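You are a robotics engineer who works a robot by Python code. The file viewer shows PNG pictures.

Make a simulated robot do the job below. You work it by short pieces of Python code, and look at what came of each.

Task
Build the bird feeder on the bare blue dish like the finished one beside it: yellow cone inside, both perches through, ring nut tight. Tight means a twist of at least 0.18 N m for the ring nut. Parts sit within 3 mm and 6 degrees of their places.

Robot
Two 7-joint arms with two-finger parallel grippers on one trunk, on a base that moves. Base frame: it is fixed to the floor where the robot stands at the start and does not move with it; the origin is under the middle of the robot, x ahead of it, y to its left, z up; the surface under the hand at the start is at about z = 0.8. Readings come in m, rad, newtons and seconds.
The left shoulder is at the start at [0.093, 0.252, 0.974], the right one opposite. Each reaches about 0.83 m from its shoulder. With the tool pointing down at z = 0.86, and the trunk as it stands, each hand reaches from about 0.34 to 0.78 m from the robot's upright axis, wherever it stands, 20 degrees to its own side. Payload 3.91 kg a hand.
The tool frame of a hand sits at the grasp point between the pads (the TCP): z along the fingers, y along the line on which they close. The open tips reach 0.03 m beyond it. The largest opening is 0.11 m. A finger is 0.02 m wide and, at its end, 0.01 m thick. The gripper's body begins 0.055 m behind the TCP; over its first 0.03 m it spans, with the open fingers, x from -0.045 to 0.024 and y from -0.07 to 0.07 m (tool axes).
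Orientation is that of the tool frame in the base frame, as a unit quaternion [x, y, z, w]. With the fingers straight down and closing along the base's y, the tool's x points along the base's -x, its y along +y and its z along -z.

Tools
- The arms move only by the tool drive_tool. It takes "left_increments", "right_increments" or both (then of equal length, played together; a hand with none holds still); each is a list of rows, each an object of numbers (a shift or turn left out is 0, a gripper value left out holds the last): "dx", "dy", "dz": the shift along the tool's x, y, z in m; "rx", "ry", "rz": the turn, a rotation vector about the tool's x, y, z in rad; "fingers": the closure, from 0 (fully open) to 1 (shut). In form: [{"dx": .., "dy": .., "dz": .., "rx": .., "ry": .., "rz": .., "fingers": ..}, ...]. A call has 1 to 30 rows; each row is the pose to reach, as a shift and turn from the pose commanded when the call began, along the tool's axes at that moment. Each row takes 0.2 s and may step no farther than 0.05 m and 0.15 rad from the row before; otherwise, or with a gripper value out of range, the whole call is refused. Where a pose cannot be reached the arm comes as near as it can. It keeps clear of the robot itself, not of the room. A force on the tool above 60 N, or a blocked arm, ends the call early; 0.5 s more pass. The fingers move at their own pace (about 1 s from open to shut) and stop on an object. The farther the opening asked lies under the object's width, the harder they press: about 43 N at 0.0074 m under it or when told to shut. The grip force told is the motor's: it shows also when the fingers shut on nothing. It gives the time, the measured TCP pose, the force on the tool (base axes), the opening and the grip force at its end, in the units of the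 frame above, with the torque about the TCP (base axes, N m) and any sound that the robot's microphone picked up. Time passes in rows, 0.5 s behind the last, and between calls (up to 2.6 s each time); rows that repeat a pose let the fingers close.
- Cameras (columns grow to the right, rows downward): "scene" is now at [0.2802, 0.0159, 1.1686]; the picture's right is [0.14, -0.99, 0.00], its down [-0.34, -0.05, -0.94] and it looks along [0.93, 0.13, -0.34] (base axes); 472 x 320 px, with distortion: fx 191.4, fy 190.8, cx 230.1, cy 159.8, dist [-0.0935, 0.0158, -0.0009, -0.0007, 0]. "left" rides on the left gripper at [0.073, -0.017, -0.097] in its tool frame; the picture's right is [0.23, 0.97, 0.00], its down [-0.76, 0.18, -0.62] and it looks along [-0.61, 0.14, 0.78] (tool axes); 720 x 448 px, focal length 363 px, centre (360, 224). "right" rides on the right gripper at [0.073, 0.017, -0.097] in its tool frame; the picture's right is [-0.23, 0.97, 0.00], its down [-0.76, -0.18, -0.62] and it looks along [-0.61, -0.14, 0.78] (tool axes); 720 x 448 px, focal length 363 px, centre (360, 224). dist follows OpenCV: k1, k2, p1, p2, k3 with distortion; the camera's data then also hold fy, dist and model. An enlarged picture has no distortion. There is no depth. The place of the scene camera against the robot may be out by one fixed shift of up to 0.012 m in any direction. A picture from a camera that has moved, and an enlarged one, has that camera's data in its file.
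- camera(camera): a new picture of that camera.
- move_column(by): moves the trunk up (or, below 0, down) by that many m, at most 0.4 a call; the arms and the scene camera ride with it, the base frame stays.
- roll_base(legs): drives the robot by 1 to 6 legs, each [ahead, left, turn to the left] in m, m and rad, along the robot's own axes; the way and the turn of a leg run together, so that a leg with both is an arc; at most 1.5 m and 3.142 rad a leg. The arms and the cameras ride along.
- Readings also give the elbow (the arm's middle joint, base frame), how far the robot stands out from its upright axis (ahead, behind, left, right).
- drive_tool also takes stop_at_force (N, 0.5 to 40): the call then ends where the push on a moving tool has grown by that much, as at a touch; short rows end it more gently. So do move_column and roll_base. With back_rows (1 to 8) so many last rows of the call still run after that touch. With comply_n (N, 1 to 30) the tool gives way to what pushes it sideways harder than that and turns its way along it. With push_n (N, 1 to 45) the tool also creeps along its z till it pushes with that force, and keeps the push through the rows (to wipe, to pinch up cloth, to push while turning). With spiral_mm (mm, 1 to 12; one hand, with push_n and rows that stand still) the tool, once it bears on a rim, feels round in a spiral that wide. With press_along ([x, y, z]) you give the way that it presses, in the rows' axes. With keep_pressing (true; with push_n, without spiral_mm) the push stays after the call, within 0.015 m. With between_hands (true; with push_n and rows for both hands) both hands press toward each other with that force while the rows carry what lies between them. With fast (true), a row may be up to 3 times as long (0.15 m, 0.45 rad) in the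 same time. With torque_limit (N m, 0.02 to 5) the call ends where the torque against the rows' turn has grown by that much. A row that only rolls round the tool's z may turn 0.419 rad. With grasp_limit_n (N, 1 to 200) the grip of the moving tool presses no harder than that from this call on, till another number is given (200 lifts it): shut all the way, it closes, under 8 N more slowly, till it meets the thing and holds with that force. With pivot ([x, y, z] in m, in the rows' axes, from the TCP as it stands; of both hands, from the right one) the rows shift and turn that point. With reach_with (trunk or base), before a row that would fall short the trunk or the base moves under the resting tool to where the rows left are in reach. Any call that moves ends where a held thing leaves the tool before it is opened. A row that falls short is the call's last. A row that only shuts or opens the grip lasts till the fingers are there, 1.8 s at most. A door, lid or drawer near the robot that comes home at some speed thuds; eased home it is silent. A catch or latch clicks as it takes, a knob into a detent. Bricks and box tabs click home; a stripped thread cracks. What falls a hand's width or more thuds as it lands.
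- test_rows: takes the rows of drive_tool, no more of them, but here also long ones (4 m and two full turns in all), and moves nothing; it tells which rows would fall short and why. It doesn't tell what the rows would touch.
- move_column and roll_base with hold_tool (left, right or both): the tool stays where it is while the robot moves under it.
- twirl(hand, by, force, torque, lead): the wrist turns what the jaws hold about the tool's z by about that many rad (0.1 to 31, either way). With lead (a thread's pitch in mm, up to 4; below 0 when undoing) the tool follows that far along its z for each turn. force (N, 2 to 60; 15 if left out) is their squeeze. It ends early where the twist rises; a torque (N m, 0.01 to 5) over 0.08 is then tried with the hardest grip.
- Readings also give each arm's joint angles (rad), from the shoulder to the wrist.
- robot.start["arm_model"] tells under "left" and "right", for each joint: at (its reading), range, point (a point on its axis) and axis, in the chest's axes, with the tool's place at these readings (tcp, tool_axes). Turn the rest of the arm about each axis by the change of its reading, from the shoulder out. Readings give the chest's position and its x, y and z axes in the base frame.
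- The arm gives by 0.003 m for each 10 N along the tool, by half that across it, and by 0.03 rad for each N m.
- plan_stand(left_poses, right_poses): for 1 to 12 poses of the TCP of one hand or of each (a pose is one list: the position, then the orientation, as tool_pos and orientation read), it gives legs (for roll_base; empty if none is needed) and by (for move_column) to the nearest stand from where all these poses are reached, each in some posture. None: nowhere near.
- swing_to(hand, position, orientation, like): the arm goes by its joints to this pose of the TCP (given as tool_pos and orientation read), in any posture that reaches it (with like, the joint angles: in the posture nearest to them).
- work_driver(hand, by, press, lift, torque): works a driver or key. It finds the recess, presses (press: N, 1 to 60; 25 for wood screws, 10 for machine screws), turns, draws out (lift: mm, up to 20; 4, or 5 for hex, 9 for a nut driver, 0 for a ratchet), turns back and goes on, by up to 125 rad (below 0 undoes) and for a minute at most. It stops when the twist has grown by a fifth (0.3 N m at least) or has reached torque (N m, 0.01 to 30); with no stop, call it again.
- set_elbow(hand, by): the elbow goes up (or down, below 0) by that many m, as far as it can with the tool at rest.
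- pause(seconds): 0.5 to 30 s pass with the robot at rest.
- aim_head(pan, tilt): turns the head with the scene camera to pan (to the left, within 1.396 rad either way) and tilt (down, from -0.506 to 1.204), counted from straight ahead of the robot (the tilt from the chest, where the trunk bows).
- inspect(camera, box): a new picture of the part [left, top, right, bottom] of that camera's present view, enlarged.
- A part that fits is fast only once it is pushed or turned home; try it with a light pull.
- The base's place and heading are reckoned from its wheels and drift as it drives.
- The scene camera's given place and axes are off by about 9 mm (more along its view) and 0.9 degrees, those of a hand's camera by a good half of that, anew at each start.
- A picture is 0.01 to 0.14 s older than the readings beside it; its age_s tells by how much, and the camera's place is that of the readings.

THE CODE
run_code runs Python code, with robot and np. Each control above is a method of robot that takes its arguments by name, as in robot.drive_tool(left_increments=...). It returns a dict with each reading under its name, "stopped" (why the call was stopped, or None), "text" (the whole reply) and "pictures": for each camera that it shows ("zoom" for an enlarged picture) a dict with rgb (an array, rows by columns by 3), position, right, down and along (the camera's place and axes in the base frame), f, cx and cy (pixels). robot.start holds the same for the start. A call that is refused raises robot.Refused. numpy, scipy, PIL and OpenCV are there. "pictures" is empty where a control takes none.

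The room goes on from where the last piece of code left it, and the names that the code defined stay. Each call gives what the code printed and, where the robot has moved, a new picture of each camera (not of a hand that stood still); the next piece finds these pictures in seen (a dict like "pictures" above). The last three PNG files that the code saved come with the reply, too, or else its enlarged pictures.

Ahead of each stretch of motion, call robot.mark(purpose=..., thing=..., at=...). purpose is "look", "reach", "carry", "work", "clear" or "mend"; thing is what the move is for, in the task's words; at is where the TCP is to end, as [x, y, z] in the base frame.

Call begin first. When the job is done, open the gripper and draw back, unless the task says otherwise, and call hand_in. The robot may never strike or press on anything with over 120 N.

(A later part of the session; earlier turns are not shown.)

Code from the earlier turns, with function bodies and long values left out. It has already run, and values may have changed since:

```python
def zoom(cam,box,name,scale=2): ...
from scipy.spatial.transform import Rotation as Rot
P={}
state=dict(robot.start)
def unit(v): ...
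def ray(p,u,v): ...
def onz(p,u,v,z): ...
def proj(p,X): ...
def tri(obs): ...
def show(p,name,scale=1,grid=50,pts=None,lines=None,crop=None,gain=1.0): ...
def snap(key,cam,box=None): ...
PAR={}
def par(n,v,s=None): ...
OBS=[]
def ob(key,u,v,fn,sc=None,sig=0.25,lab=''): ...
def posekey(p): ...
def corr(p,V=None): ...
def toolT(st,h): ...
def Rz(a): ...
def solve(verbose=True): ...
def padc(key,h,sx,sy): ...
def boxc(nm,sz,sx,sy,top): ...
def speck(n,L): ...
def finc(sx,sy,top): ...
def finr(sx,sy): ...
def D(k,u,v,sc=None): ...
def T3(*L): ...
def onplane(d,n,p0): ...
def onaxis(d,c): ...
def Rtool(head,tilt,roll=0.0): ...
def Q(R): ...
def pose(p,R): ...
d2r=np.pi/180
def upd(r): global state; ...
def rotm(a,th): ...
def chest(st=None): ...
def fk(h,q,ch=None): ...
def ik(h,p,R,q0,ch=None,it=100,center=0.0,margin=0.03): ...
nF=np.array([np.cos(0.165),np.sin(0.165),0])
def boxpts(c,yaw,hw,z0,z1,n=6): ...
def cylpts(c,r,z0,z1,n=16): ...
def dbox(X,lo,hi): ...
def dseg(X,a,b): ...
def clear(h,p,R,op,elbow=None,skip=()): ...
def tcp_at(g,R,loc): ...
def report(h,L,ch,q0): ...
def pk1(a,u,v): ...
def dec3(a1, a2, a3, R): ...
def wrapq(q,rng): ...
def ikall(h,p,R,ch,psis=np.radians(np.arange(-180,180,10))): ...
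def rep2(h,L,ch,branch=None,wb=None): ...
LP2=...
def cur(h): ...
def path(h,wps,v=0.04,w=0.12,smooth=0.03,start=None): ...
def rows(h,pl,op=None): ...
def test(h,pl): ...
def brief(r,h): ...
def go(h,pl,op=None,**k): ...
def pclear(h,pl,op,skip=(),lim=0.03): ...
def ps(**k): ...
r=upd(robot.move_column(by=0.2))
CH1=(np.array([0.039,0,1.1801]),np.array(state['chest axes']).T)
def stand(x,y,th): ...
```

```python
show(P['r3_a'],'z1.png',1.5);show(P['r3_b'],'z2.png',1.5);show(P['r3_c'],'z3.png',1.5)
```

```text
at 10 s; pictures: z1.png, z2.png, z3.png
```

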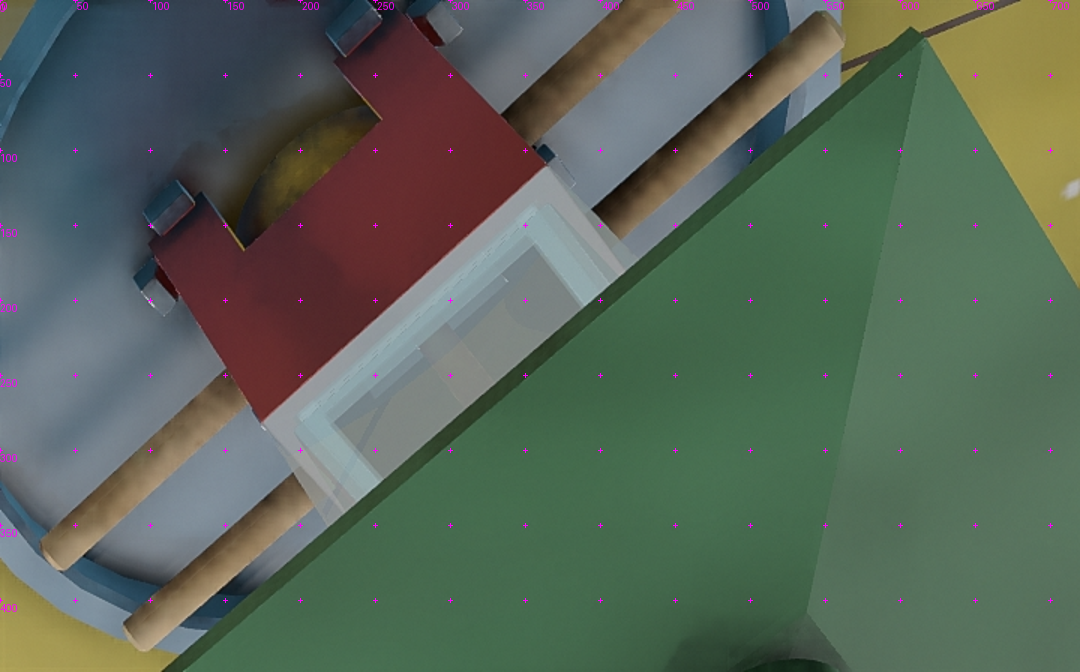

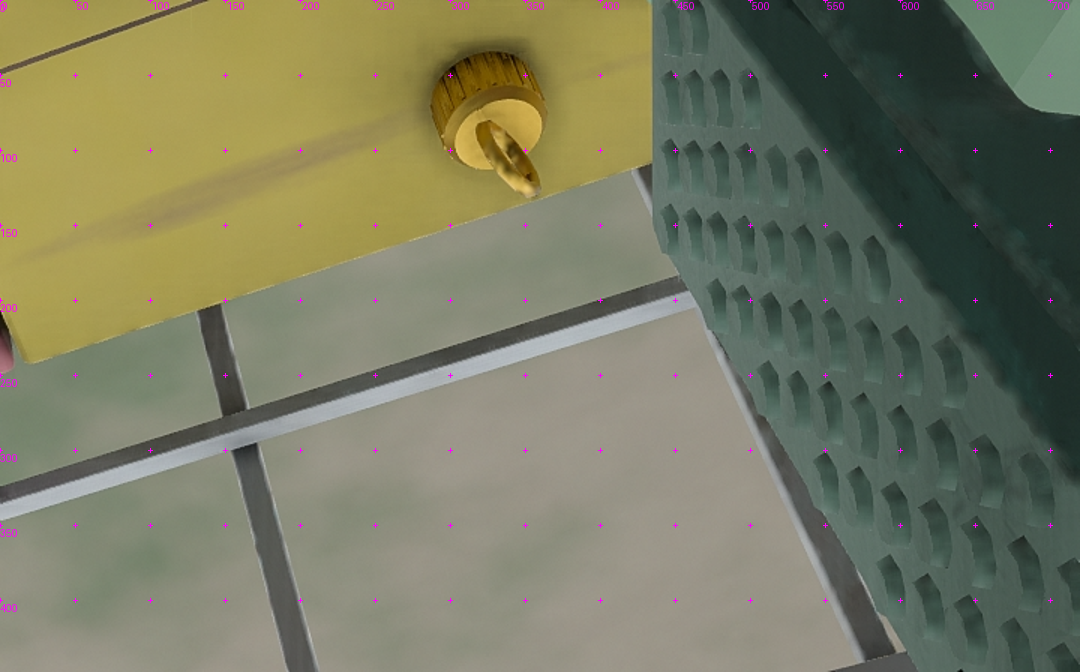

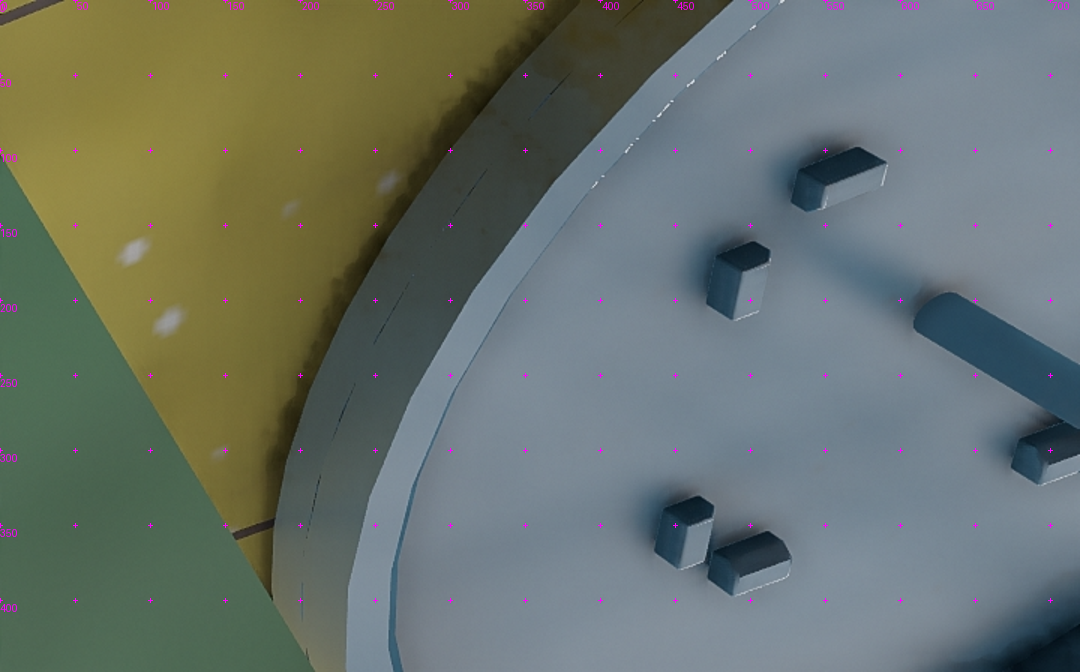

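```python
def posenoise(key,s=(0.0004,0.0012)):
    nk=posekey(P[key])
    if nk not in PAR: par(nk,np.zeros(6),[s[0]]*3+[s[1]]*3)
for k in ['l0_red','r0_red','r2_nut','l3_a','r3_a','s1_perch']: posenoise(k)
for sx,sy,top,u,v in [(-1,1,1,645,181),(-1,-1,1,422,397),(1,-1,1,654,616),(1,1,1,876,415),(-1,1,0,681,33),(1,1,0,887,250)]:
    ob('l3_a',u,v,boxc('red','redsz',sx,sy,top),lab='red')
speck('k2',[('l3_a',219,87)]); speck('k3',[('l3_a',370,316)]); speck('k1',[('l3_b',1007,538),('s1_perch',761,119)]); speck('k2',[('s1_perch',735,30.5)])
speck('k7',[('l0_perch',935.5,410),('s0_perch',197,281),('r0_perch',1063,41),('s1_perch',181,239)])
speck('k8',[('l3_d',35,140),('r3_c',169,321),('r2_fin',1053,611)])
ob('l3_b',193,554,boxc('roof','roofsz',1,-1,1),lab='roof'); ob('l3_b',902,632,boxc('roof','roofsz',1,1,1),lab='roof')
roofhole=lambda V:np.array([V['roof'][0],V['roof'][1],V['zt'][0]+V['roofh'][0]])
ob('l3_b',420.5,251.5,roofhole,lab='roofhole')
ob('l3_c',322,203,finc(-1,-1,1),lab='fin'); ob('l3_c',630,529,finc(-1,1,1),lab='fin')
ob('r3_a',547,166,finc(-1,-1,1),lab='fin'); ob('r3_a',260,424,finc(1,-1,1),lab='fin'); ob('r3_a',149,242,finc(1,-1,0),lab='fin')
ob('r2_fin',711,422,finc(-1,-1,1),lab='fin'); ob('r2_fin',458,155,finc(-1,-1,0),lab='fin')
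ob('r3_a',923,38,finr(-1,-1),lab='finroof'); ob('l3_f',326,106,finr(-1,1),lab='finroof')
ob('l3_e',759,139,boxc('tube','tubesz',1,-1,1),lab='tube',sig=0.4); ob('l3_e',928,124,boxc('tube','tubesz',1,1,1),lab='tube',sig=0.4)
par('dish',[0.7164,0.1379,0.195]); par('lug',[0.029,0.034,0.017,0.025]); par('rodh',0.222)
def dishp(fn): return lambda V:np.array([V['dish'][0],V['dish'][1],V['zt'][0]+V['floor'][0]])+Rz(V['dish'][2])@np.array(fn(V))
def lugc(a,b):
    f=lambda s,V:(-1 if s[0]=='-' else 1)*V['lug']['io01'.index(s[-1])]
    return dishp(lambda V:[f(a,V),f(b,V),0])
for k,L in {'s0_dish':[('-o','1',360,379),('-o','0',392,378),('-o','-0',535,372),('-o','-1',568,371),('i','1',384,221),('i','0',413,220),('i','-0',541,215),('i','-1',570,214),('-1','o',325,355),('-1','i',346,354),('-1','-i',584,345),('-1','-o',605,345),('0','o',345,249),('0','i',364,249),('0','-i',585,240),('0','-o',604,240)],
 'l3_d':[('-o','-1',417,213),('-o','-0',456,214),('-o','0',629,219),('-o','1',668,220),('-1','-o',381,254),('-1','-i',405,255),('-1','i',697,263),('-1','o',721,263),('0','-o',423,443),('0','-i',445,443),('0','i',727,450),('0','o',749,451),('i','0',678,498),('i','1',713,499)],
 'r3_c':[('-o','-1',799,168),('-o','-0',858,147),('-1','-o',716,254),('-1','-i',753,241),('0','-o',664,507),('0','-i',698,495),('i','-1',713,550),('i','-0',768,531)]}.items():
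    for a,b,u,v in L: ob(k,u,v,lugc(a,b),lab='lug',sig=0.5)
rodtop=dishp(lambda V:[0,0,V['rodh'][0]])
ob('s0_rod',426,90,rodtop,lab='rodtop'); ob('l3_e',120,255,rodtop,lab='rodtop')
par('cone',[0.812,-0.0905,0.03]); conetop=lambda V:V['cone']+[0,0,V['zt'][0]]
for k,u,v in [('s0_cone',234,223.5),('l0_cone',378,422),('l3_f',762,372)]: ob(k,u,v,conetop,lab='cone')
par('nut',[0.83,-0.173,0.018,0.028]); nutp=lambda i:(lambda V:np.array([V['nut'][0],V['nut'][1],V['zt'][0]+V['nut'][i]]))
for k,u,v in [('r2_nut',636,332),('r3_b',498,134)]: ob(k,u,v,nutp(2),lab='nut')
for k,u,v in [('r2_nut',657,385),('r3_b',509,159),('l3_f',360,369),('s0_cone',517,215)]: ob(k,u,v,nutp(3),lab='nut')
import time; t0=time.time(); V,SD=solve(); print(time.time()-t0)
for n in V:
    if n[0]!='k': print(n,V[n],SD[n])
tF=np.array([-nF[1],nF[0],0])
def barline(d1,d2):
    # bar along tF seen in two views -> (d,z)
    A=[];b=[]
    for d in(d1,d2):
        o,r=ray(*d); o2=np.array([o@nF,o[2]]);r2=np.array([r@nF,r[2]]);nn=np.array([-r2[1],r2[0]]);A.append(nn);b.append(nn@o2)
    return np.linalg.solve(A,b)
print('bar top-front edge',barline(D('l3_f',400,615),D('s0_cone',100,109)),barline(D('l3_e',420,436),D('s0_rod',380,209)))
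for l in [('l3_f',10,442),('l3_f',680,474),('r3_b',30,363),('r3_b',640,166),('l3_e',970,109)]: x=onz(*D(*l),V['zt'][0]); print(x@nF,x@tF)
for l in [('l3_f',165,585),('r3_b',233,412),('l3_e',224,413)]: x=onplane(D(*l),nF,nF*0.85); print('vbar',x@tF,x[2])
print(V['nut'][:3]@nF,V['nut'][:3]@tF,V['cone']@nF,V['cone']@tF)
```

```text
rms 11.002797995574472
big k8 l3_d [-2.6  3. ]
big k8 r3_c [-6.9  6.4]
big k8 r2_fin [  74.9 -179.6]
5.793352365493774
c_scene [ 0.003   0.0114 -0.0038 -0.0026  0.0126 -0.0014] [0.0006 0.001  0.0007 0.0018 0.0014 0.001 ]
c_left [ 0.001  -0.0049  0.0052  0.0044 -0.0034  0.0044] [0.0004 0.0008 0.001  0.0016 0.0014 0.0013]
c_right [ 0.0024  0.0003 -0.0002  0.0032 -0.0007  0.0018] [0.0004 0.0008 0.001  0.0014 0.0014 0.0013]
zt [0.8005] [0.0013]
pad [0.0098 0.0007 0.0292] [0.0001 0.0003 0.001 ]
red [0.6075 0.2712 0.965 ] [0.0007 0.0003 0.0023]
redsz [0.0279 0.0278 0.0795] [0.0001 0.0001 0.0002]
roof [0.5252 0.0759 0.1167] [0.0006 0.0003 0.0015]
roofsz [0.0617 0.0617 0.0117] [0.0001 0.0001 0.0004]
roofh [0.0475] [0.0005]
tube [0.7109 0.3096 0.3267] [0.0009 0.0004 0.0041]
tubesz [0.0278 0.0277 0.0974] [0.0002 0.0001 0.0004]
fin [ 0.6488 -0.1318 -0.9333] [0.0007 0.0004 0.0039]
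floor [0.0148] [0.0005]
finroof [ 0.1875 -0.9332] [0.0006 0.0032]
n_left_0.00 [ 0.0001  0.     -0.     -0.0004  0.0004  0.0013] [0.0004 0.0004 0.0004 0.001  0.001  0.0011]
n_right_0.00 [ 0.0002 -0.0002  0.0002  0.0004 -0.0002 -0.0002] [0.0004 0.0004 0.0004 0.0009 0.0009 0.001 ]
n_right_6.80 [-0.0007  0.0009 -0.0003 -0.0008  0.001  -0.0003] [0.0005 0.0005 0.0004 0.0011 0.0011 0.0011]
n_left_9.80 [-0.0001 -0.0001  0.0001  0.0005 -0.0005 -0.001 ] [0.0004 0.0004 0.0004 0.001  0.001  0.0011]
n_right_9.80 [ 0.0005 -0.0005  0.0001  0.0006 -0.0007  0.0007] [0.0004 0.0004 0.0004 0.0009 0.0009 0.001 ]
n_scene_1.10 [ 0.0001 -0.0001  0.0001  0.0005  0.0005  0.    ] [0.0004 0.0004 0.0004 0.0009 0.0009 0.0011]
dish [0.7167 0.138  0.1935] [0.0008 0.0004 0.0047]
lug [0.0289 0.0337 0.0171 0.0247] [0.0003 0.0002 0.0003 0.0002]
rodh [0.2218] [0.0006]
cone [ 0.8135 -0.0913  0.0303] [0.0015 0.001  0.0012]
nut [ 0.8321 -0.1737  0.0189  0.0292] [0.0011 0.0006 0.0009 0.0008]
bar top-front edge [0.8555 0.8304] [0.8552 0.9696]
0.8348924327770394 -0.4198281902064193
0.8348489975095237 -0.27412309988435957
0.8354232465194732 -0.44491236220666514
0.8355794905392189 -0.27247191627464246
0.8351962706936022 0.23743993987305306
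vbar -0.3734122110589399 0.8307222598907669
vbar -0.3938013602327046 0.8296138551022941
vbar 0.00237292820193169 0.9682009879229404
0.7922862524642567 -0.30802201762962494 0.7874845377975869 -0.2236789907847136
at 10 s; pictures: none, as the robot has not moved
```

```python
OBS[:]=[o for o in OBS if not(o[0]=='k8' and o[1]=='r2_fin')]
V,SD=solve(); dF=0.854
def leg(x,y,th):
    x0,y0,t0=state['robot x, y, heading']; d=(Rz(-t0)@[x-x0,y-y0,0])[:2]; a=th-t0
    M=np.eye(2) if abs(a)<1e-6 else np.array([[np.sin(a)/a,-(1-np.cos(a))/a],[(1-np.cos(a))/a,np.sin(a)/a]])
    return [*map(float,np.linalg.solve(M,d)),float(a)]
rep2('left',LP2,stand(0.06,-0.22,-0.25),branch='N',wb=-1)
r=upd(robot.roll_base(legs=[leg(0.06,-0.22,-0.25)])); print(r['text'])
r=upd(robot.aim_head(pan=0.75,tilt=0.8)); print(r['head pan, tilt'])
```

```text
rms 0.3804255567268852
conepick d 0.593  N psi[-100,100] mg 0.95 @-100 [ 1.5  0.7 -1.2  1.   1.6 -0.8 -0.6] {'fin': ('fore', 0.027), 'fence': ('g', 0.02)}
conetop d 0.483  N psi[-100,100] mg 0.84 @-100 [ 1.7  1.4 -1.1  1.6  1.7 -1.2 -0.2] {}
conedown d 0.510  N psi[-100,100] mg 1.01 @-100 [ 0.7  1.2 -0.5  1.5  1.4 -0.8 -0.3] {'rod': ('body', 0.006), 'red': ('cam', 0.007)}
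redpick d 0.412  N psi[-100,100] mg 0.58 @-80 [ 0.5  1.5 -0.4  1.9  0.7 -1.4  1.8] {}
redtop d 0.442  N psi[-100,100] mg 0.54 @-100 [ 2.1  1.3 -1.4  1.8  1.2 -1.5  0.9] {}
reddown d 0.444  N psi[-100,100] mg 0.71 @-100 [ 0.9  1.2 -0.6  1.8  0.7 -1.2  1. ] {'rod': ('body', 0.008)}
perchpick d 0.315  N psi[-100,100] mg 0.21 @-100 [-0.7  0.7  0.8  2.3  0.8 -1.1  0.4] {}
perchin d 0.424  N psi[-100,80] mg 0.63 @-100 [ 0.8  1.2 -0.5  1.9  0.9 -1.3  1. ] {'dish': ('fing+', 0.022)}
tubepick d 0.501  N psi[-100,100] mg 0.97 @-100 [ 0.4  1.3 -0.   1.5  0.9 -1.   0.7] {}
tubetop d 0.447  N psi[-100,100] mg 0.52 @-100 [ 2.3  1.3 -1.5  1.8  1.2 -1.5  0.9] {}
roofpick d 0.296  N psi[-100,50] mg 0.14 @-100 [ 0.1  1.2 -0.1  2.4  0.7 -1.4  1.2] {}
rooftop d 0.476  N psi[-100,100] mg 0.45 @-100 [ 2.1  1.3 -1.4  1.7  1.3 -1.6  0.8] {}
perchpick2 d 0.294  N psi[-100,100] mg 0.13 @-100 [-0.6  0.8  0.7  2.4  0.7 -1.2  0.6] {}
time_s: 12.5
left_tool_pos: [0.5634, -0.0413, 1.3301]
left_orientation: [0.12, 0.993, 0.0, 0.0]
left_wrist_force: [-0.1, 0.6, 0.1]
left_wrist_torque: [0.03, -0.04, -0.03]
left_opening: 0.11
left_grip_force: 0.0
left_joint angles: [0.042, 2.548, 0.745, 1.421, 2.449, -1.782, 0.504]
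left_elbow: [0.3328, 0.1464, 1.4323]
right_tool_pos: [0.4694, -0.6539, 1.2425]
right_orientation: [0.119, 0.989, -0.011, 0.088]
right_wrist_force: [-0.4, 0.2, 0.1]
right_wrist_torque: [-0.01, 0.01, 0.0]
right_opening: 0.1101
right_grip_force: 0.1
right_joint angles: [2.316, 0.878, -1.262, 1.592, -1.445, 2.002, -2.388]
right_elbow: [0.2087, -0.764, 1.2574]
trunk travel left (down, up): [-0.433, 0.082]
robot x, y, heading: [0.0583, -0.2241, -0.239]
stands out: [0.534, 0.28, 0.503, 0.564]
chest position: [0.0941, -0.2317, 1.1799]
chest axes: [[0.8929, -0.2212, -0.3921], [0.2403, 0.9707, -0.0006], [0.3807, -0.0937, 0.9199]]
head pan, tilt: [-0.298, 1.197]
[0.749, 0.799]
at 14 s; pictures: scene, right, left
```

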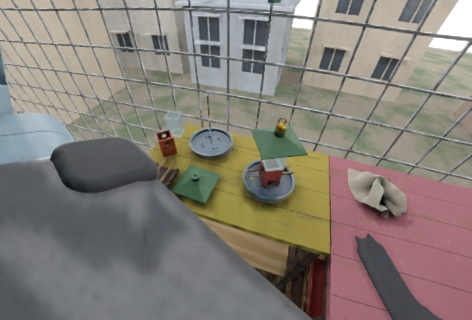

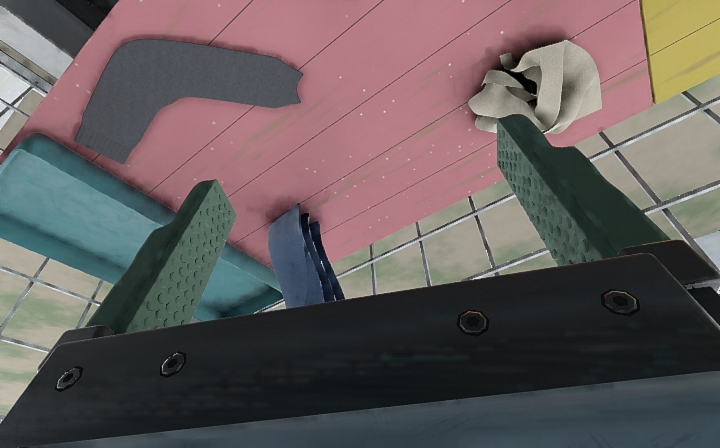

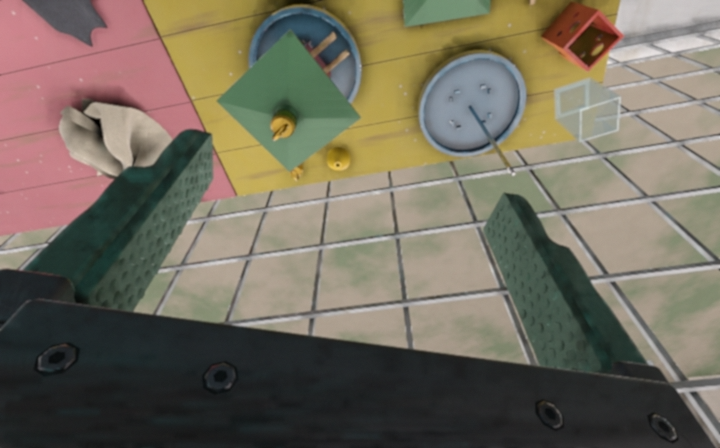

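```python
state['epoch']='e1'; par('e1',np.zeros(6),[0.01,0.01,0.0007,0.0015,0.0015,0.02])
EC=np.array([0.7,0.1,0.85])
def curV(): return {k:v[0] for k,v in PAR.items()}
def ept(st,V=None):
    e=st.get('epoch')
    if e is None: return np.zeros(3),np.eye(3)
    x=(V or curV())[e]; R=Rot.from_rotvec(x[3:]).as_matrix(); return EC+x[:3]-R@EC,R
def corr(p,V=None):
    if V is None: V=curV()
    c=V['c_'+p['cam']].copy(); nk=posekey(p)
    if nk in V: c=c+V[nk]
    R=np.stack([p['right'],p['down'],p['along']],1); te,Re=ept(p['state'],V)
    R2=Re@R@Rot.from_rotvec(c[3:]).as_matrix()
    q=dict(p); q['position']=te+Re@(p['position']+R@c[:3]); q['right'],q['down'],q['along']=R2.T
    return q
def toolT(st,h,V=None):
    te,Re=ept(st,V); return te+Re@np.array(st[h+'_tool_pos']),Re@Rot.from_quat(st[h+'_orientation']).as_matrix()
def chest(st=None):
    st=st or state; te,Re=ept(st)
    return te+Re@np.array(st['chest position']),Re@np.array(st['chest axes']).T
def odo(p,R=None):
    te,Re=ept(state); pp=[float(x) for x in Re.T@(np.array(p)-te)]
    return pp if R is None else (pp,Q(Re.T@R))
show(snap('l4_a','left',[415,70,595,182]),'z1.png',1.5)
show(snap('l4_b','left',[260,110,380,185]),'z2.png',1.5)
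show(snap('l4_c','left',[515,0,635,75]),'z3.png',1.5)
snap('s4_a','scene',[150,90,250,158]); snap('s4_b','scene',[225,135,305,189]); snap('s4_c','scene',[155,155,235,209]);
```

```text
at 14 s; pictures: z1.png, z2.png, z3.png
```

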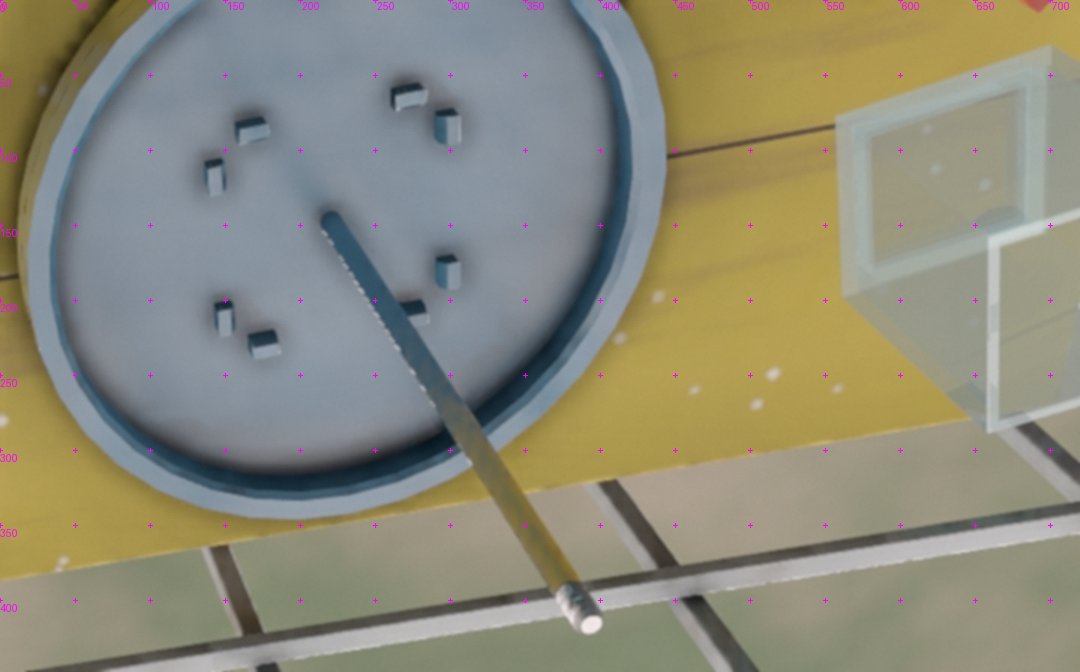

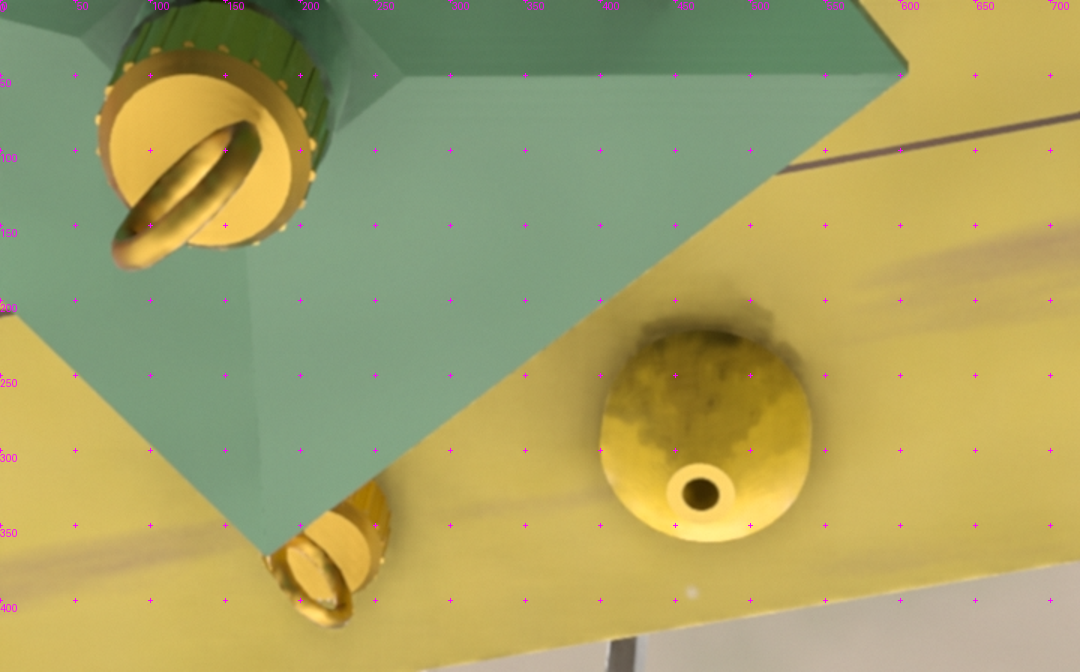

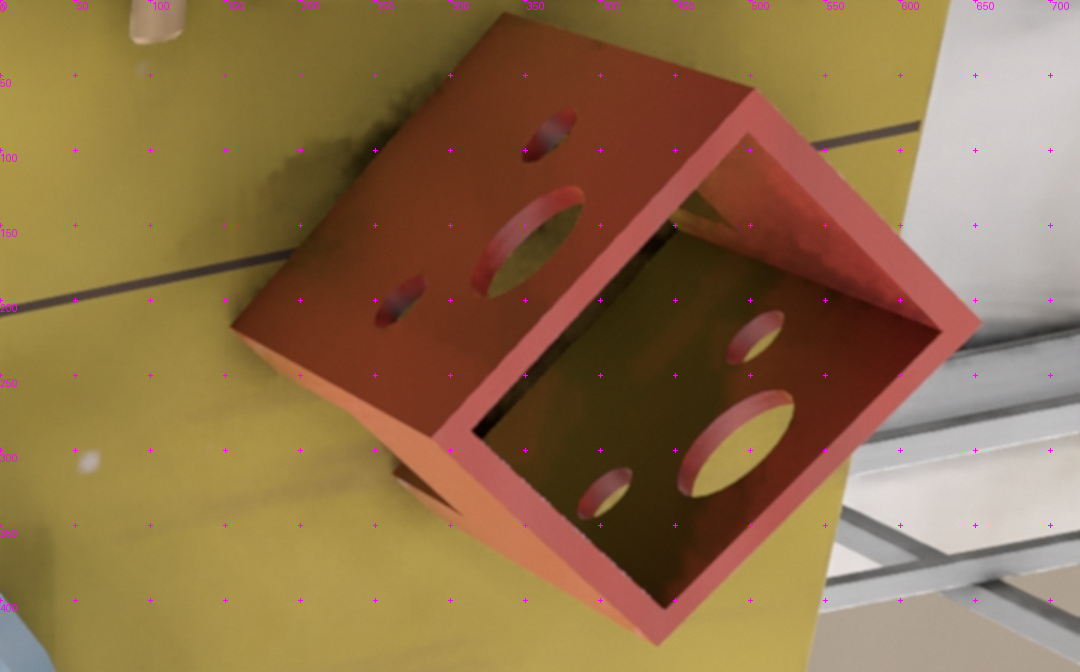

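```python
show(P['s4_a'],'z1.png',2);show(P['s4_b'],'z2.png',2);show(P['s4_c'],'z3.png',2)
```

```text
at 14 s; pictures: z1.png, z2.png, z3.png
```

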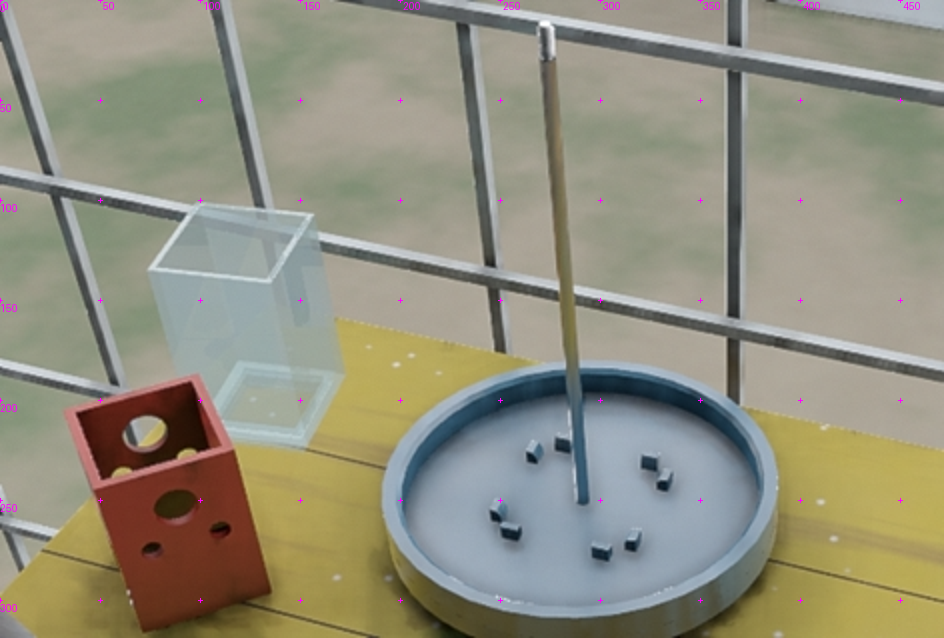

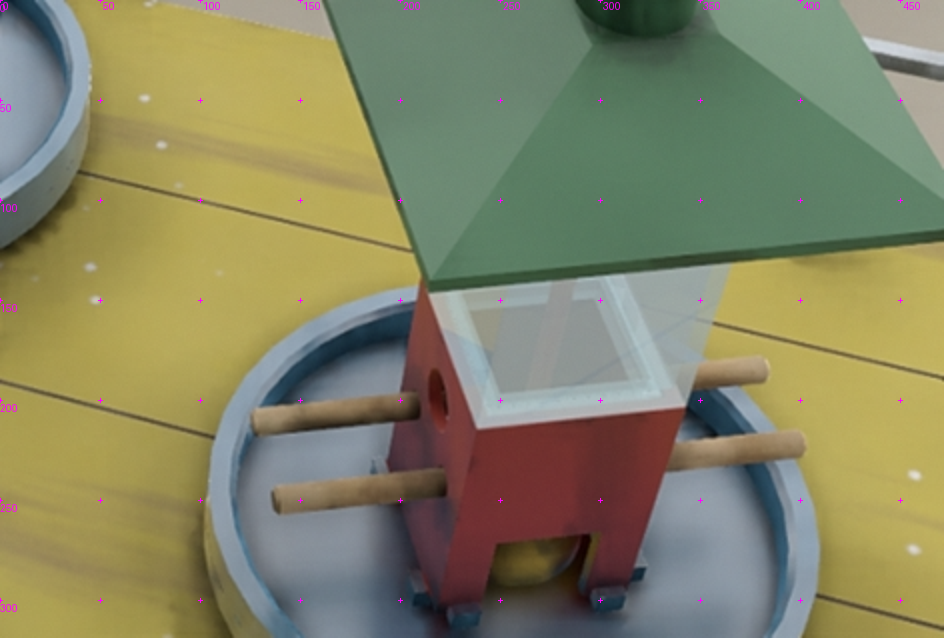

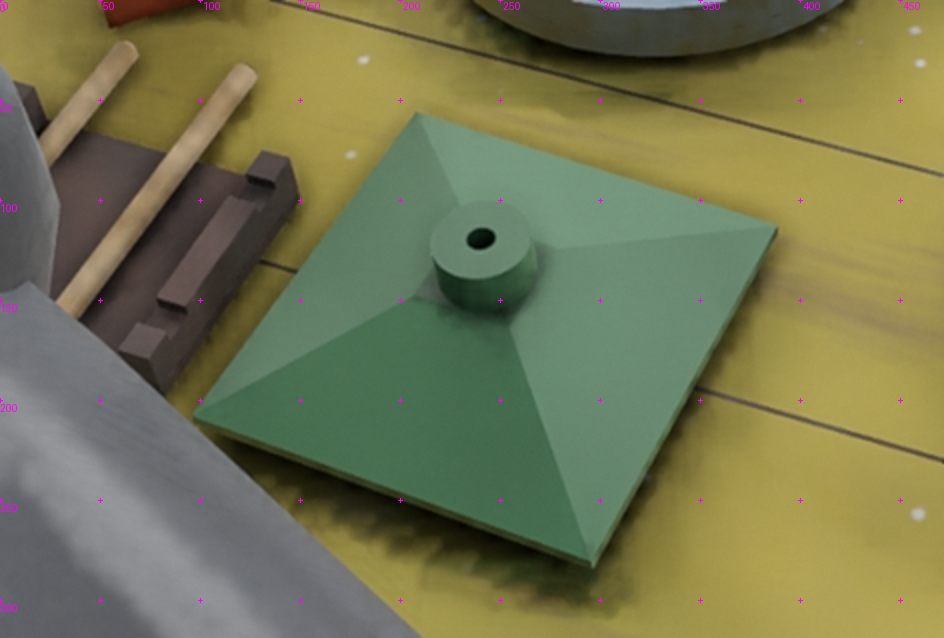

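```python
posenoise('l4_a'); posenoise('s4_a',(0.003,0.002))
ob('l4_a',591,624,rodtop,lab='rodtop'); ob('s4_a',545,23,rodtop,lab='rodtop')
rodbase=dishp(lambda V:[0,0,0])
ob('l4_a',330.5,221,rodbase,lab='rodbase',sig=0.4); ob('s4_a',583,500,rodbase,lab='rodbase',sig=0.4)
ob('l4_a',987,235,boxc('tube','tubesz',-1,-1,1),lab='tube'); ob('l4_a',987,433,boxc('tube','tubesz',1,-1,1),lab='tube')
speck('k4',[('l4_a',773,374),('s4_a',396,364)]); speck('k5',[('l4_a',756.5,404),('s4_a',411,355)]); speck('k6',[('l4_a',838,388),('s4_a',368,347)])
ob('l4_b',700.5,494,conetop,lab='cone'); ob('l4_b',908,73,finr(-1,1),lab='finroof'); ob('l4_b',267,556,finr(1,1),lab='finroof')
for sx,sy,top,u,v in [(-1,1,1,755,87),(-1,-1,1,431,436),(1,-1,1,657,646),(1,1,1,982,323),(-1,1,0,503,12),(-1,-1,0,230,327)]: ob('l4_c',u,v,boxc('red','redsz',sx,sy,top),lab='red')
speck('k3',[('l4_c',89,461),('s4_a',336.5,577)])
for sx,sy,top,u,v in [(-1,1,1,94,488),(-1,-1,1,234,450),(1,-1,1,199,374),(1,1,1,64,409),(-1,1,0,143,632),(-1,-1,0,272,592)]: ob('s4_a',u,v,boxc('red','redsz',sx,sy,top),lab='red')
for sx,sy,u,v in [(-1,1,148,269),(-1,-1,271,282),(1,-1,314,213),(1,1,198,204)]: ob('s4_a',u,v,boxc('tube','tubesz',sx,sy,1),lab='tube')
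ob('s4_b',477,429,finc(-1,-1,1),lab='fin'); ob('s4_b',686,406,finc(1,-1,1),lab='fin'); ob('s4_b',430,279,finr(-1,-1),lab='finroof')
for sx,sy,u,v in [(-1,1,193,412),(-1,-1,593,560),(1,-1,777,226),(1,1,417,112)]: ob('s4_c',u,v,boxc('roof','roofsz',sx,sy,1),lab='roof')
ob('s4_c',481,238.5,roofhole,lab='roofhole'); speck('k1',[('s4_c',350.5,155)]); speck('k2',[('s4_c',363,60)])
V,SD=solve()
for n in ['c_scene','c_left','c_right','zt','e1','cone','dish','rodh','floor','red','n_left_14.30' if 'n_left_14.30' in V else posekey(P['l4_a']),posekey(P['s4_a'])]: print(n,V[n],SD[n])
zt=V['zt'][0]
Rc=Rtool(-0.97,38*d2r); gc=np.array([V['cone'][0],V['cone'][1],zt+0.003])
pc=tcp_at(gc,Rc,[0.008,0,0.03]); print('grasp tcp',pc,'lowest corner',pc+Rc@[0.01,0,0.03])
ppre=pc+np.array([-0.045,0.035,0.24])
for nm,p in [('grasp',pc),('pre',ppre)]:
    sol,d=ikall('left',p,Rc,chest(),np.radians([-120,-100,-80,-60,-40,-20]))
    for s in sol:
        if s[1][1]<1.57 and s[1][5]<0: print(nm,round(d,3),round(np.degrees(s[0])),s[1].round(2),s[3].round(3),{k:v for k,v in clear('left',p,Rc,0.062,s[3]).items() if v[1]<0.05})
```

```text
rms 8.343214219654428
big k4 l0_tube [75.9 47.4]
big k5 l0_tube [92.  43.6]
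big k6 l0_tube [90.5  7.1]
big tube l4_a [1.8 1.8]
big k4 l4_a [-14.2 -13.4]
big k4 s4_a [2.3 5. ]
big k5 l4_a [-13.5 -12.7]
big k5 s4_a [2.3 4.8]
big k6 l4_a [-11.3  -7.6]
big k6 s4_a [2.2 2.9]
c_scene [ 0.0026  0.0112 -0.0039 -0.0042  0.0141 -0.0007] [0.0006 0.001  0.0007 0.0016 0.0013 0.0009]
c_left [ 0.0008 -0.0048  0.0049  0.005  -0.0031  0.0047] [0.0004 0.0007 0.001  0.0014 0.0013 0.0012]
c_right [ 0.0025  0.0004 -0.0003  0.0041 -0.0031  0.0027] [0.0004 0.0008 0.001  0.0013 0.0013 0.0012]
zt [0.8] [0.0013]
e1 [ 0.0009 -0.0009  0.     -0.0032  0.0026 -0.0101] [0.001  0.001  0.0005 0.0016 0.0016 0.0016]
cone [ 0.8144 -0.0922  0.0292] [0.0011 0.0007 0.0009]
dish [0.7173 0.1378 0.1918] [0.0007 0.0004 0.0046]
rodh [0.2225] [0.0005]
floor [0.0142] [0.0004]
red [0.6078 0.2713 0.9623] [0.0006 0.0003 0.0021]
n_left_14.20 [-0.      0.     -0.      0.0013 -0.001  -0.0007] [0.0004 0.0004 0.0004 0.0013 0.0012 0.0011]
n_scene_14.20 [-0.0004 -0.0002  0.0017 -0.0006  0.0004 -0.0004] [0.0013 0.0012 0.0012 0.0017 0.0017 0.0015]
grasp tcp [ 0.8075 -0.0822  0.8315] lowest corner [ 0.8135 -0.0909  0.8017]
grasp 0.599 -120 [ 1.34  0.6  -0.84  0.93  1.37 -0.96 -0.69] [0.452 0.116 1.018] {'fin': ('fore', 0.027), 'dish': ('cam', 0.026), 'fence': ('g', 0.019), 'camz': ('c', 0.036)}
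grasp 0.599 -100 [ 1.5   0.67 -1.25  0.93  1.67 -0.8  -0.68] [0.464 0.129 1.054] {'fin': ('fore', 0.031), 'rod': ('fore', 0.047), 'dish': ('cam', 0.026), 'fence': ('g', 0.019), 'camz': ('c', 0.036)}
grasp 0.599 -80 [ 1.69  0.69 -1.69  0.93  2.03 -0.64 -0.75] [0.477 0.129 1.092] {'fin': ('fore', 0.032), 'rod': ('fore', 0.046), 'dish': ('cam', 0.026), 'fence': ('g', 0.019), 'camz': ('c', 0.036)}
grasp 0.599 -60 [ 1.87  0.64 -2.12  0.93  2.5  -0.52 -0.94] [0.49  0.116 1.129] {'fin': ('fore', 0.032), 'rod': ('fore', 0.048), 'dish': ('cam', 0.026), 'fence': ('g', 0.019), 'camz': ('c', 0.036)}
pre 0.525 -120 [ 1.59  0.88 -0.8   1.42  1.44 -1.36 -0.32] [0.449 0.193 1.107] {}
pre 0.525 -100 [ 1.91  0.99 -1.33  1.42  1.7  -1.12 -0.32] [0.442 0.215 1.167] {}
pre 0.525 -80 [ 2.3   0.97 -1.93  1.42  2.   -0.9  -0.4 ] [0.436 0.215 1.231] {}
pre 0.525 -60 [ 2.6   0.85 -2.43  1.42  2.4  -0.7  -0.59] [0.432 0.192 1.291] {}
at 14 s; pictures: none, as the robot has not moved
```

```python
OBS[:]=[o for o in OBS if not(o[0] in('k4','k5','k6') and o[1]=='l0_tube')]
V,SD=solve()
for n in ['c_scene','c_left','c_right','zt','e1','cone','dish','rodh','floor','red','redsz','tubesz']: print(n,V[n],SD[n])
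zt=V['zt'][0]
gc=np.array([V['cone'][0],V['cone'][1],zt+0.003]); pc=tcp_at(gc,Rc,[0.008,0,0.03])
def simswing(h,q1,op=0.11,skip=()):
    q0=np.array(state[h+'_joint angles'])
    for s in np.linspace(0,1,11):
        p,R,pts,_=fk(h,q0+(q1-q0)*s); c=clear(h,p,R,op,pts[3],skip); k=min(c,key=lambda k:c[k][1])
        print(round(s,1),p.round(3),R[:,2].round(2),'elb',pts[3].round(2),k,c[k])
ps1=np.array([0.72,-0.01,1.13])
sol,d=ikall('left',ps1,Rc,chest(),np.radians([-105])); q1=[s[1] for s in sol if s[1][1]<1.57 and s[1][5]<0][0]; print(q1)
simswing('left',q1)
```

```text
rms 0.3765454467993265
c_scene [ 0.0029  0.0113 -0.0039 -0.0037  0.0129 -0.001 ] [0.0006 0.001  0.0007 0.0015 0.0013 0.0009]
c_left [ 0.0009 -0.0048  0.0052  0.0053 -0.0031  0.0044] [0.0004 0.0007 0.001  0.0014 0.0012 0.0012]
c_right [ 0.0025  0.0004 -0.0001  0.004  -0.0019  0.0021] [0.0004 0.0008 0.001  0.0013 0.0013 0.0012]
zt [0.8005] [0.0013]
e1 [ 0.0003 -0.0009 -0.     -0.0003 -0.0004 -0.007 ] [0.0009 0.0009 0.0005 0.0012 0.0012 0.0015]
cone [ 0.8136 -0.0915  0.0295] [0.0011 0.0006 0.0008]
dish [0.7167 0.1379 0.193 ] [0.0007 0.0004 0.0046]
rodh [0.2221] [0.0005]
floor [0.0141] [0.0004]
red [0.6071 0.2712 0.9643] [0.0006 0.0003 0.002 ]
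redsz [0.0278 0.0278 0.0795] [0.0001 0.0001 0.0002]
tubesz [0.0277 0.0277 0.0972] [0.0002 0.0001 0.0004]
[ 1.9473  1.1165 -1.2084  1.5573  1.7354 -1.2706 -0.2807]
0.0 [ 0.562 -0.043  1.33 ] [ 0. -0. -1.] elb [0.33 0.15 1.43] fence ('g', 0.242)
0.1 [0.57  0.052 1.346] [ 0.13 -0.07 -0.99] elb [0.29 0.2  1.42] fence ('g', 0.23)
0.2 [0.568 0.139 1.338] [ 0.22 -0.13 -0.97] elb [0.26 0.25 1.39] fence ('g', 0.226)
0.3 [0.566 0.208 1.309] [ 0.3  -0.2  -0.93] elb [0.24 0.29 1.35] fence ('g', 0.222)
0.4 [0.571 0.25  1.263] [ 0.34 -0.28 -0.9 ] elb [0.23 0.31 1.3 ] fence ('g', 0.212)
0.5 [0.587 0.263 1.211] [ 0.36 -0.35 -0.86] elb [0.23 0.33 1.25] fence ('g', 0.192)
0.6 [0.613 0.246 1.164] [ 0.37 -0.42 -0.83] elb [0.26 0.33 1.21] rod ('fing-', 0.163)
0.7 [0.646 0.203 1.13 ] [ 0.36 -0.48 -0.8 ] elb [0.29 0.32 1.18] rod ('fing+', 0.112)
0.8 [0.678 0.14  1.113] [ 0.34 -0.52 -0.79] elb [0.33 0.31 1.16] rod ('fing+', 0.044)
0.9 [0.704 0.067 1.114] [ 0.33 -0.53 -0.78] elb [0.37 0.28 1.16] rod ('fing+', 0.061)
1.0 [ 0.72 -0.01  1.13] [ 0.35 -0.51 -0.79] elb [0.41 0.25 1.18] fin ('fing-', 0.072)
at 14 s; pictures: none, as the robot has not moved
```

```python
ps1=np.array([0.71,0.02,1.16])
sol,d=ikall('left',ps1,Rc,chest(),np.radians([-105])); q1=[s[1] for s in sol if s[1][1]<1.57 and s[1][5]<0][0]; print(q1)
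robot.mark(purpose='reach',thing='yellow cone',at=odo(pc))
pp,qq=odo(ps1,Rc)
try:
    r=upd(robot.swing_to(hand='left',position=pp,orientation=qq,like=[float(x) for x in q1])); brief(r,'left')
except robot.Refused as e: print('refused',e)
```

```text
[ 2.069   1.1732 -1.2808  1.5412  1.8129 -1.3204 -0.3269]
t 19.1 stop None pos [0.7097 0.0199 1.1599] head/tilt -0.9714 0.6622 yz -0.0032 F [0.0, 0.7, 1.1] T [0.0, 0.01, 0.04] op 0.11 0.1 q [2.016, 1.161, -1.201, 1.538, 1.787, -1.349, -0.319] elb [0.3986, 0.2558, 1.1878] chest [0.096, -0.2312, 1.1791]
at 19 s; pictures: scene, left
```

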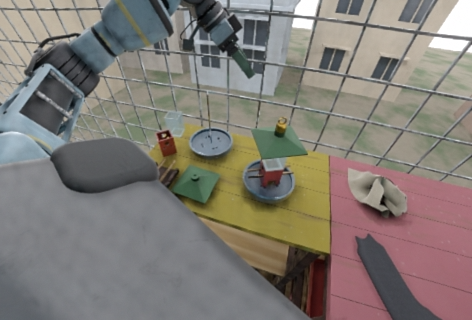

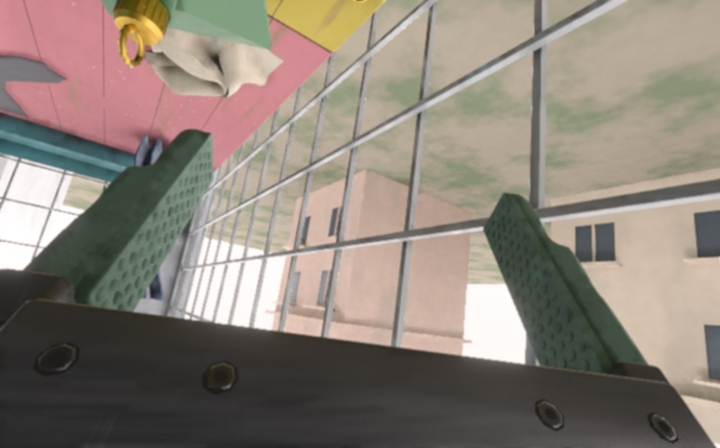

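```python
p=snap('s5_g','scene',[140,0,275,91])
t,R=cur('left')
def tl(*L): return [t+R@np.array(x) for x in L]
show(corr(p),'z1.png',2.4,gain=1.5,lines=[tl([0,0,0.03],[0,0,-0.19]),tl([-.045,-.055,-.055],[.024,-.055,-.055],[.024,-.055,-.085],[-.045,-.055,-.085],[-.045,-.055,-.055])],pts=tl([.073,-.017,-.097],[.01,-.055,.03],[-.01,-.055,.03],[.01,.055,.03],[-.01,.055,.03]))
print(R.T@(corr(p)['position']-t))
```

```text
[-0.0335 -0.5224 -0.1822]
at 19 s; pictures: z1.png
```

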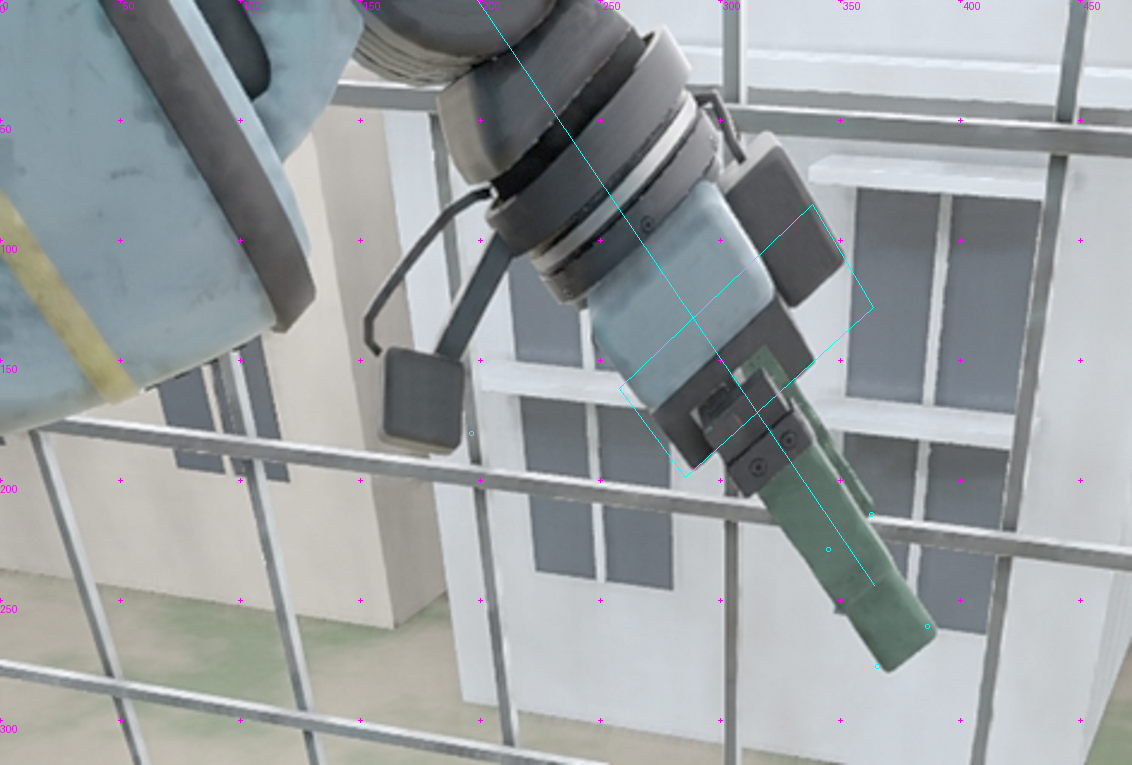

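```python
_,_,pts,axs=fk('left',state['left_joint angles'])
w=pts[5]; a5=axs[4]
for u,v in [(288,332),(316,295),(140,392),(0,433),(165,0),(283,160),(365,30),(440,95),(465,182),(665,28),(690,70)]:
    o,rr=ray(*D('s5_g',u,v,2.4)); n=unit(np.cross(rr,a5)); s=np.linalg.lstsq(np.stack([rr,-a5],1),w-o,rcond=None)[0]
    print((u,v),'radius',round((o-w)@n,3),'along',round(s[1],3),'tool',R.T@(onplane(D('s5_g',u,v,2.4),R[:,1],t)-t))
for u,v in [(845,262),(770,130),(458,455),(378,440),(365,330)]: print(R.T@(onplane(D('s5_g',u,v,2.4),R[:,1],t-0.02*R[:,1])-t))
```

```text
(288, 332) radius -0.059 along 0.088 tool [ 0.1002 -0.     -0.1489]
(316, 295) radius -0.055 along 0.075 tool [ 0.0862  0.     -0.1499]
(140, 392) radius -0.051 along 0.133 tool [ 0.148  -0.     -0.1668]
(0, 433) radius -0.042 along 0.172 tool [ 0.1908 -0.     -0.1868]
(165, 0) radius 0.012 along 0.071 tool [ 0.066   0.     -0.2182]
(283, 160) radius -0.027 along 0.064 tool [ 0.0684  0.     -0.177 ]
(365, 30) radius -0.014 along 0.028 tool [ 0.0288  0.     -0.1817]
(440, 95) radius -0.034 along 0.017 tool [ 0.0228  0.     -0.1596]
(465, 182) radius -0.053 along 0.022 tool [ 0.0314  0.     -0.1415]
(665, 28) radius -0.049 along -0.049 tool [-0.0366  0.     -0.1315]
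(690, 70) radius -0.06 along -0.051 tool [-0.0365 -0.     -0.1203]
[-0.0454 -0.02   -0.0604]
[-0.046  -0.02   -0.0988]
[ 0.08   -0.02   -0.0959]
[ 0.0961 -0.02   -0.1144]
[ 0.0772 -0.02   -0.1365]
at 19 s; pictures: none, as the robot has not moved
```

```python
Rc=Rtool(-1.03,38*d2r); pc=tcp_at(gc,Rc,[0.008,0,0.03])
back=np.array([-np.cos(-1.03),-np.sin(-1.03),0])
pre=pc+back*0.012+[0,0,0.035]
pl=path('left',[(pc+back*0.03+[0,0,0.19],Rc),(pre,Rc)]); test('left',pl); pclear('left',pl,0.062,lim=0.05)
for p,R in pl[4:]+[(pc,Rc)]:
    sol,d=ikall('left',p,R,chest(),np.radians([-120,-100,-80]))
    print(p.round(3),[[clear('left',p,R,0.062,s[3])[k][1] for k in('fin','rod','fence')] for s in sol if s[1][1]<1.57 and s[1][5]<0])
```

```text
10 rows: every row is in reach
{'fin': ('fing-', 0.039, 9), 'dish': ('cam', 0.047, 9), 'fence': ('g', 0.022, 8)}
[ 0.784 -0.048  1.029] [[0.052, 0.058, 0.035], [0.052, 0.058, 0.035], [0.052, 0.058, 0.035]]
[ 0.792 -0.057  0.994] [[0.051, 0.061, 0.028], [0.051, 0.061, 0.028], [0.051, 0.061, 0.028]]
[ 0.796 -0.062  0.957] [[0.046, 0.047, 0.026], [0.046, 0.05, 0.026], [0.046, 0.056, 0.026]]
[ 0.798 -0.066  0.919] [[0.04, 0.034, 0.024], [0.04, 0.034, 0.024], [0.04, 0.038, 0.024]]
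[ 0.8   -0.069  0.884] [[0.042, 0.034, 0.022], [0.042, 0.03, 0.022], [0.042, 0.031, 0.022]]
[ 0.801 -0.071  0.867] [[0.039, 0.036, 0.022], [0.039, 0.032, 0.022], [0.039, 0.031, 0.022]]
[ 0.807 -0.081  0.832] [[0.032, 0.046, 0.017], [0.035, 0.043, 0.017], [0.035, 0.042, 0.017]]
at 19 s; pictures: scene
```

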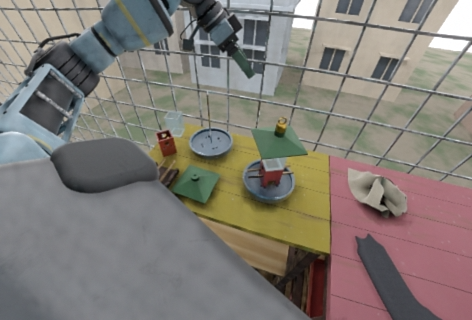

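```python
pre=pc+back*0.006+[0,0,0.035]
pl=path('left',[(pc+back*0.025+[0,0,0.19],Rc),(pre,Rc)],v=0.03)
r=go('left',pl,op=0.062)
def circ(c,r,z=None,n=36,R=None):
    a=np.linspace(0,2*np.pi,n+1); L=np.stack([r*np.cos(a),r*np.sin(a),0*a],1)
    if R is not None: L=L@R.T
    return L+(np.array(c) if z is None else np.array([c[0],c[1],z]))
p=snap('l6','left',[260,40,500,190])
c=V['cone']
show(corr(p),'z1.png',1.5,lines=[circ(c,0.022,zt),circ(c,0.022,zt+0.0115),circ(c,0.007,zt+c[2])],pts=[nutp(2)(V),nutp(3)(V)])
```

```text
t 22.1 stop None pos [ 0.8054 -0.0761  0.8684] head/tilt -1.0274 0.6626 yz 0.0019 F [0.1, -0.4, -0.2] T [-0.03, 0.0, 0.04] op 0.0627 0.0 q [1.567, 0.723, -1.281, 0.988, 1.737, -0.873, -0.726] elb [0.4657, 0.1394, 1.0722] chest [0.0947, -0.2309, 1.1784]
  ! left joints allow a turn about the tool's z of: [2.269, -3.84]
   off target mm [ 1.1 -0.1  1.2] mrad [ 1.5 -1.3  2.6]
at 22 s; pictures: scene, left, z1.png
```

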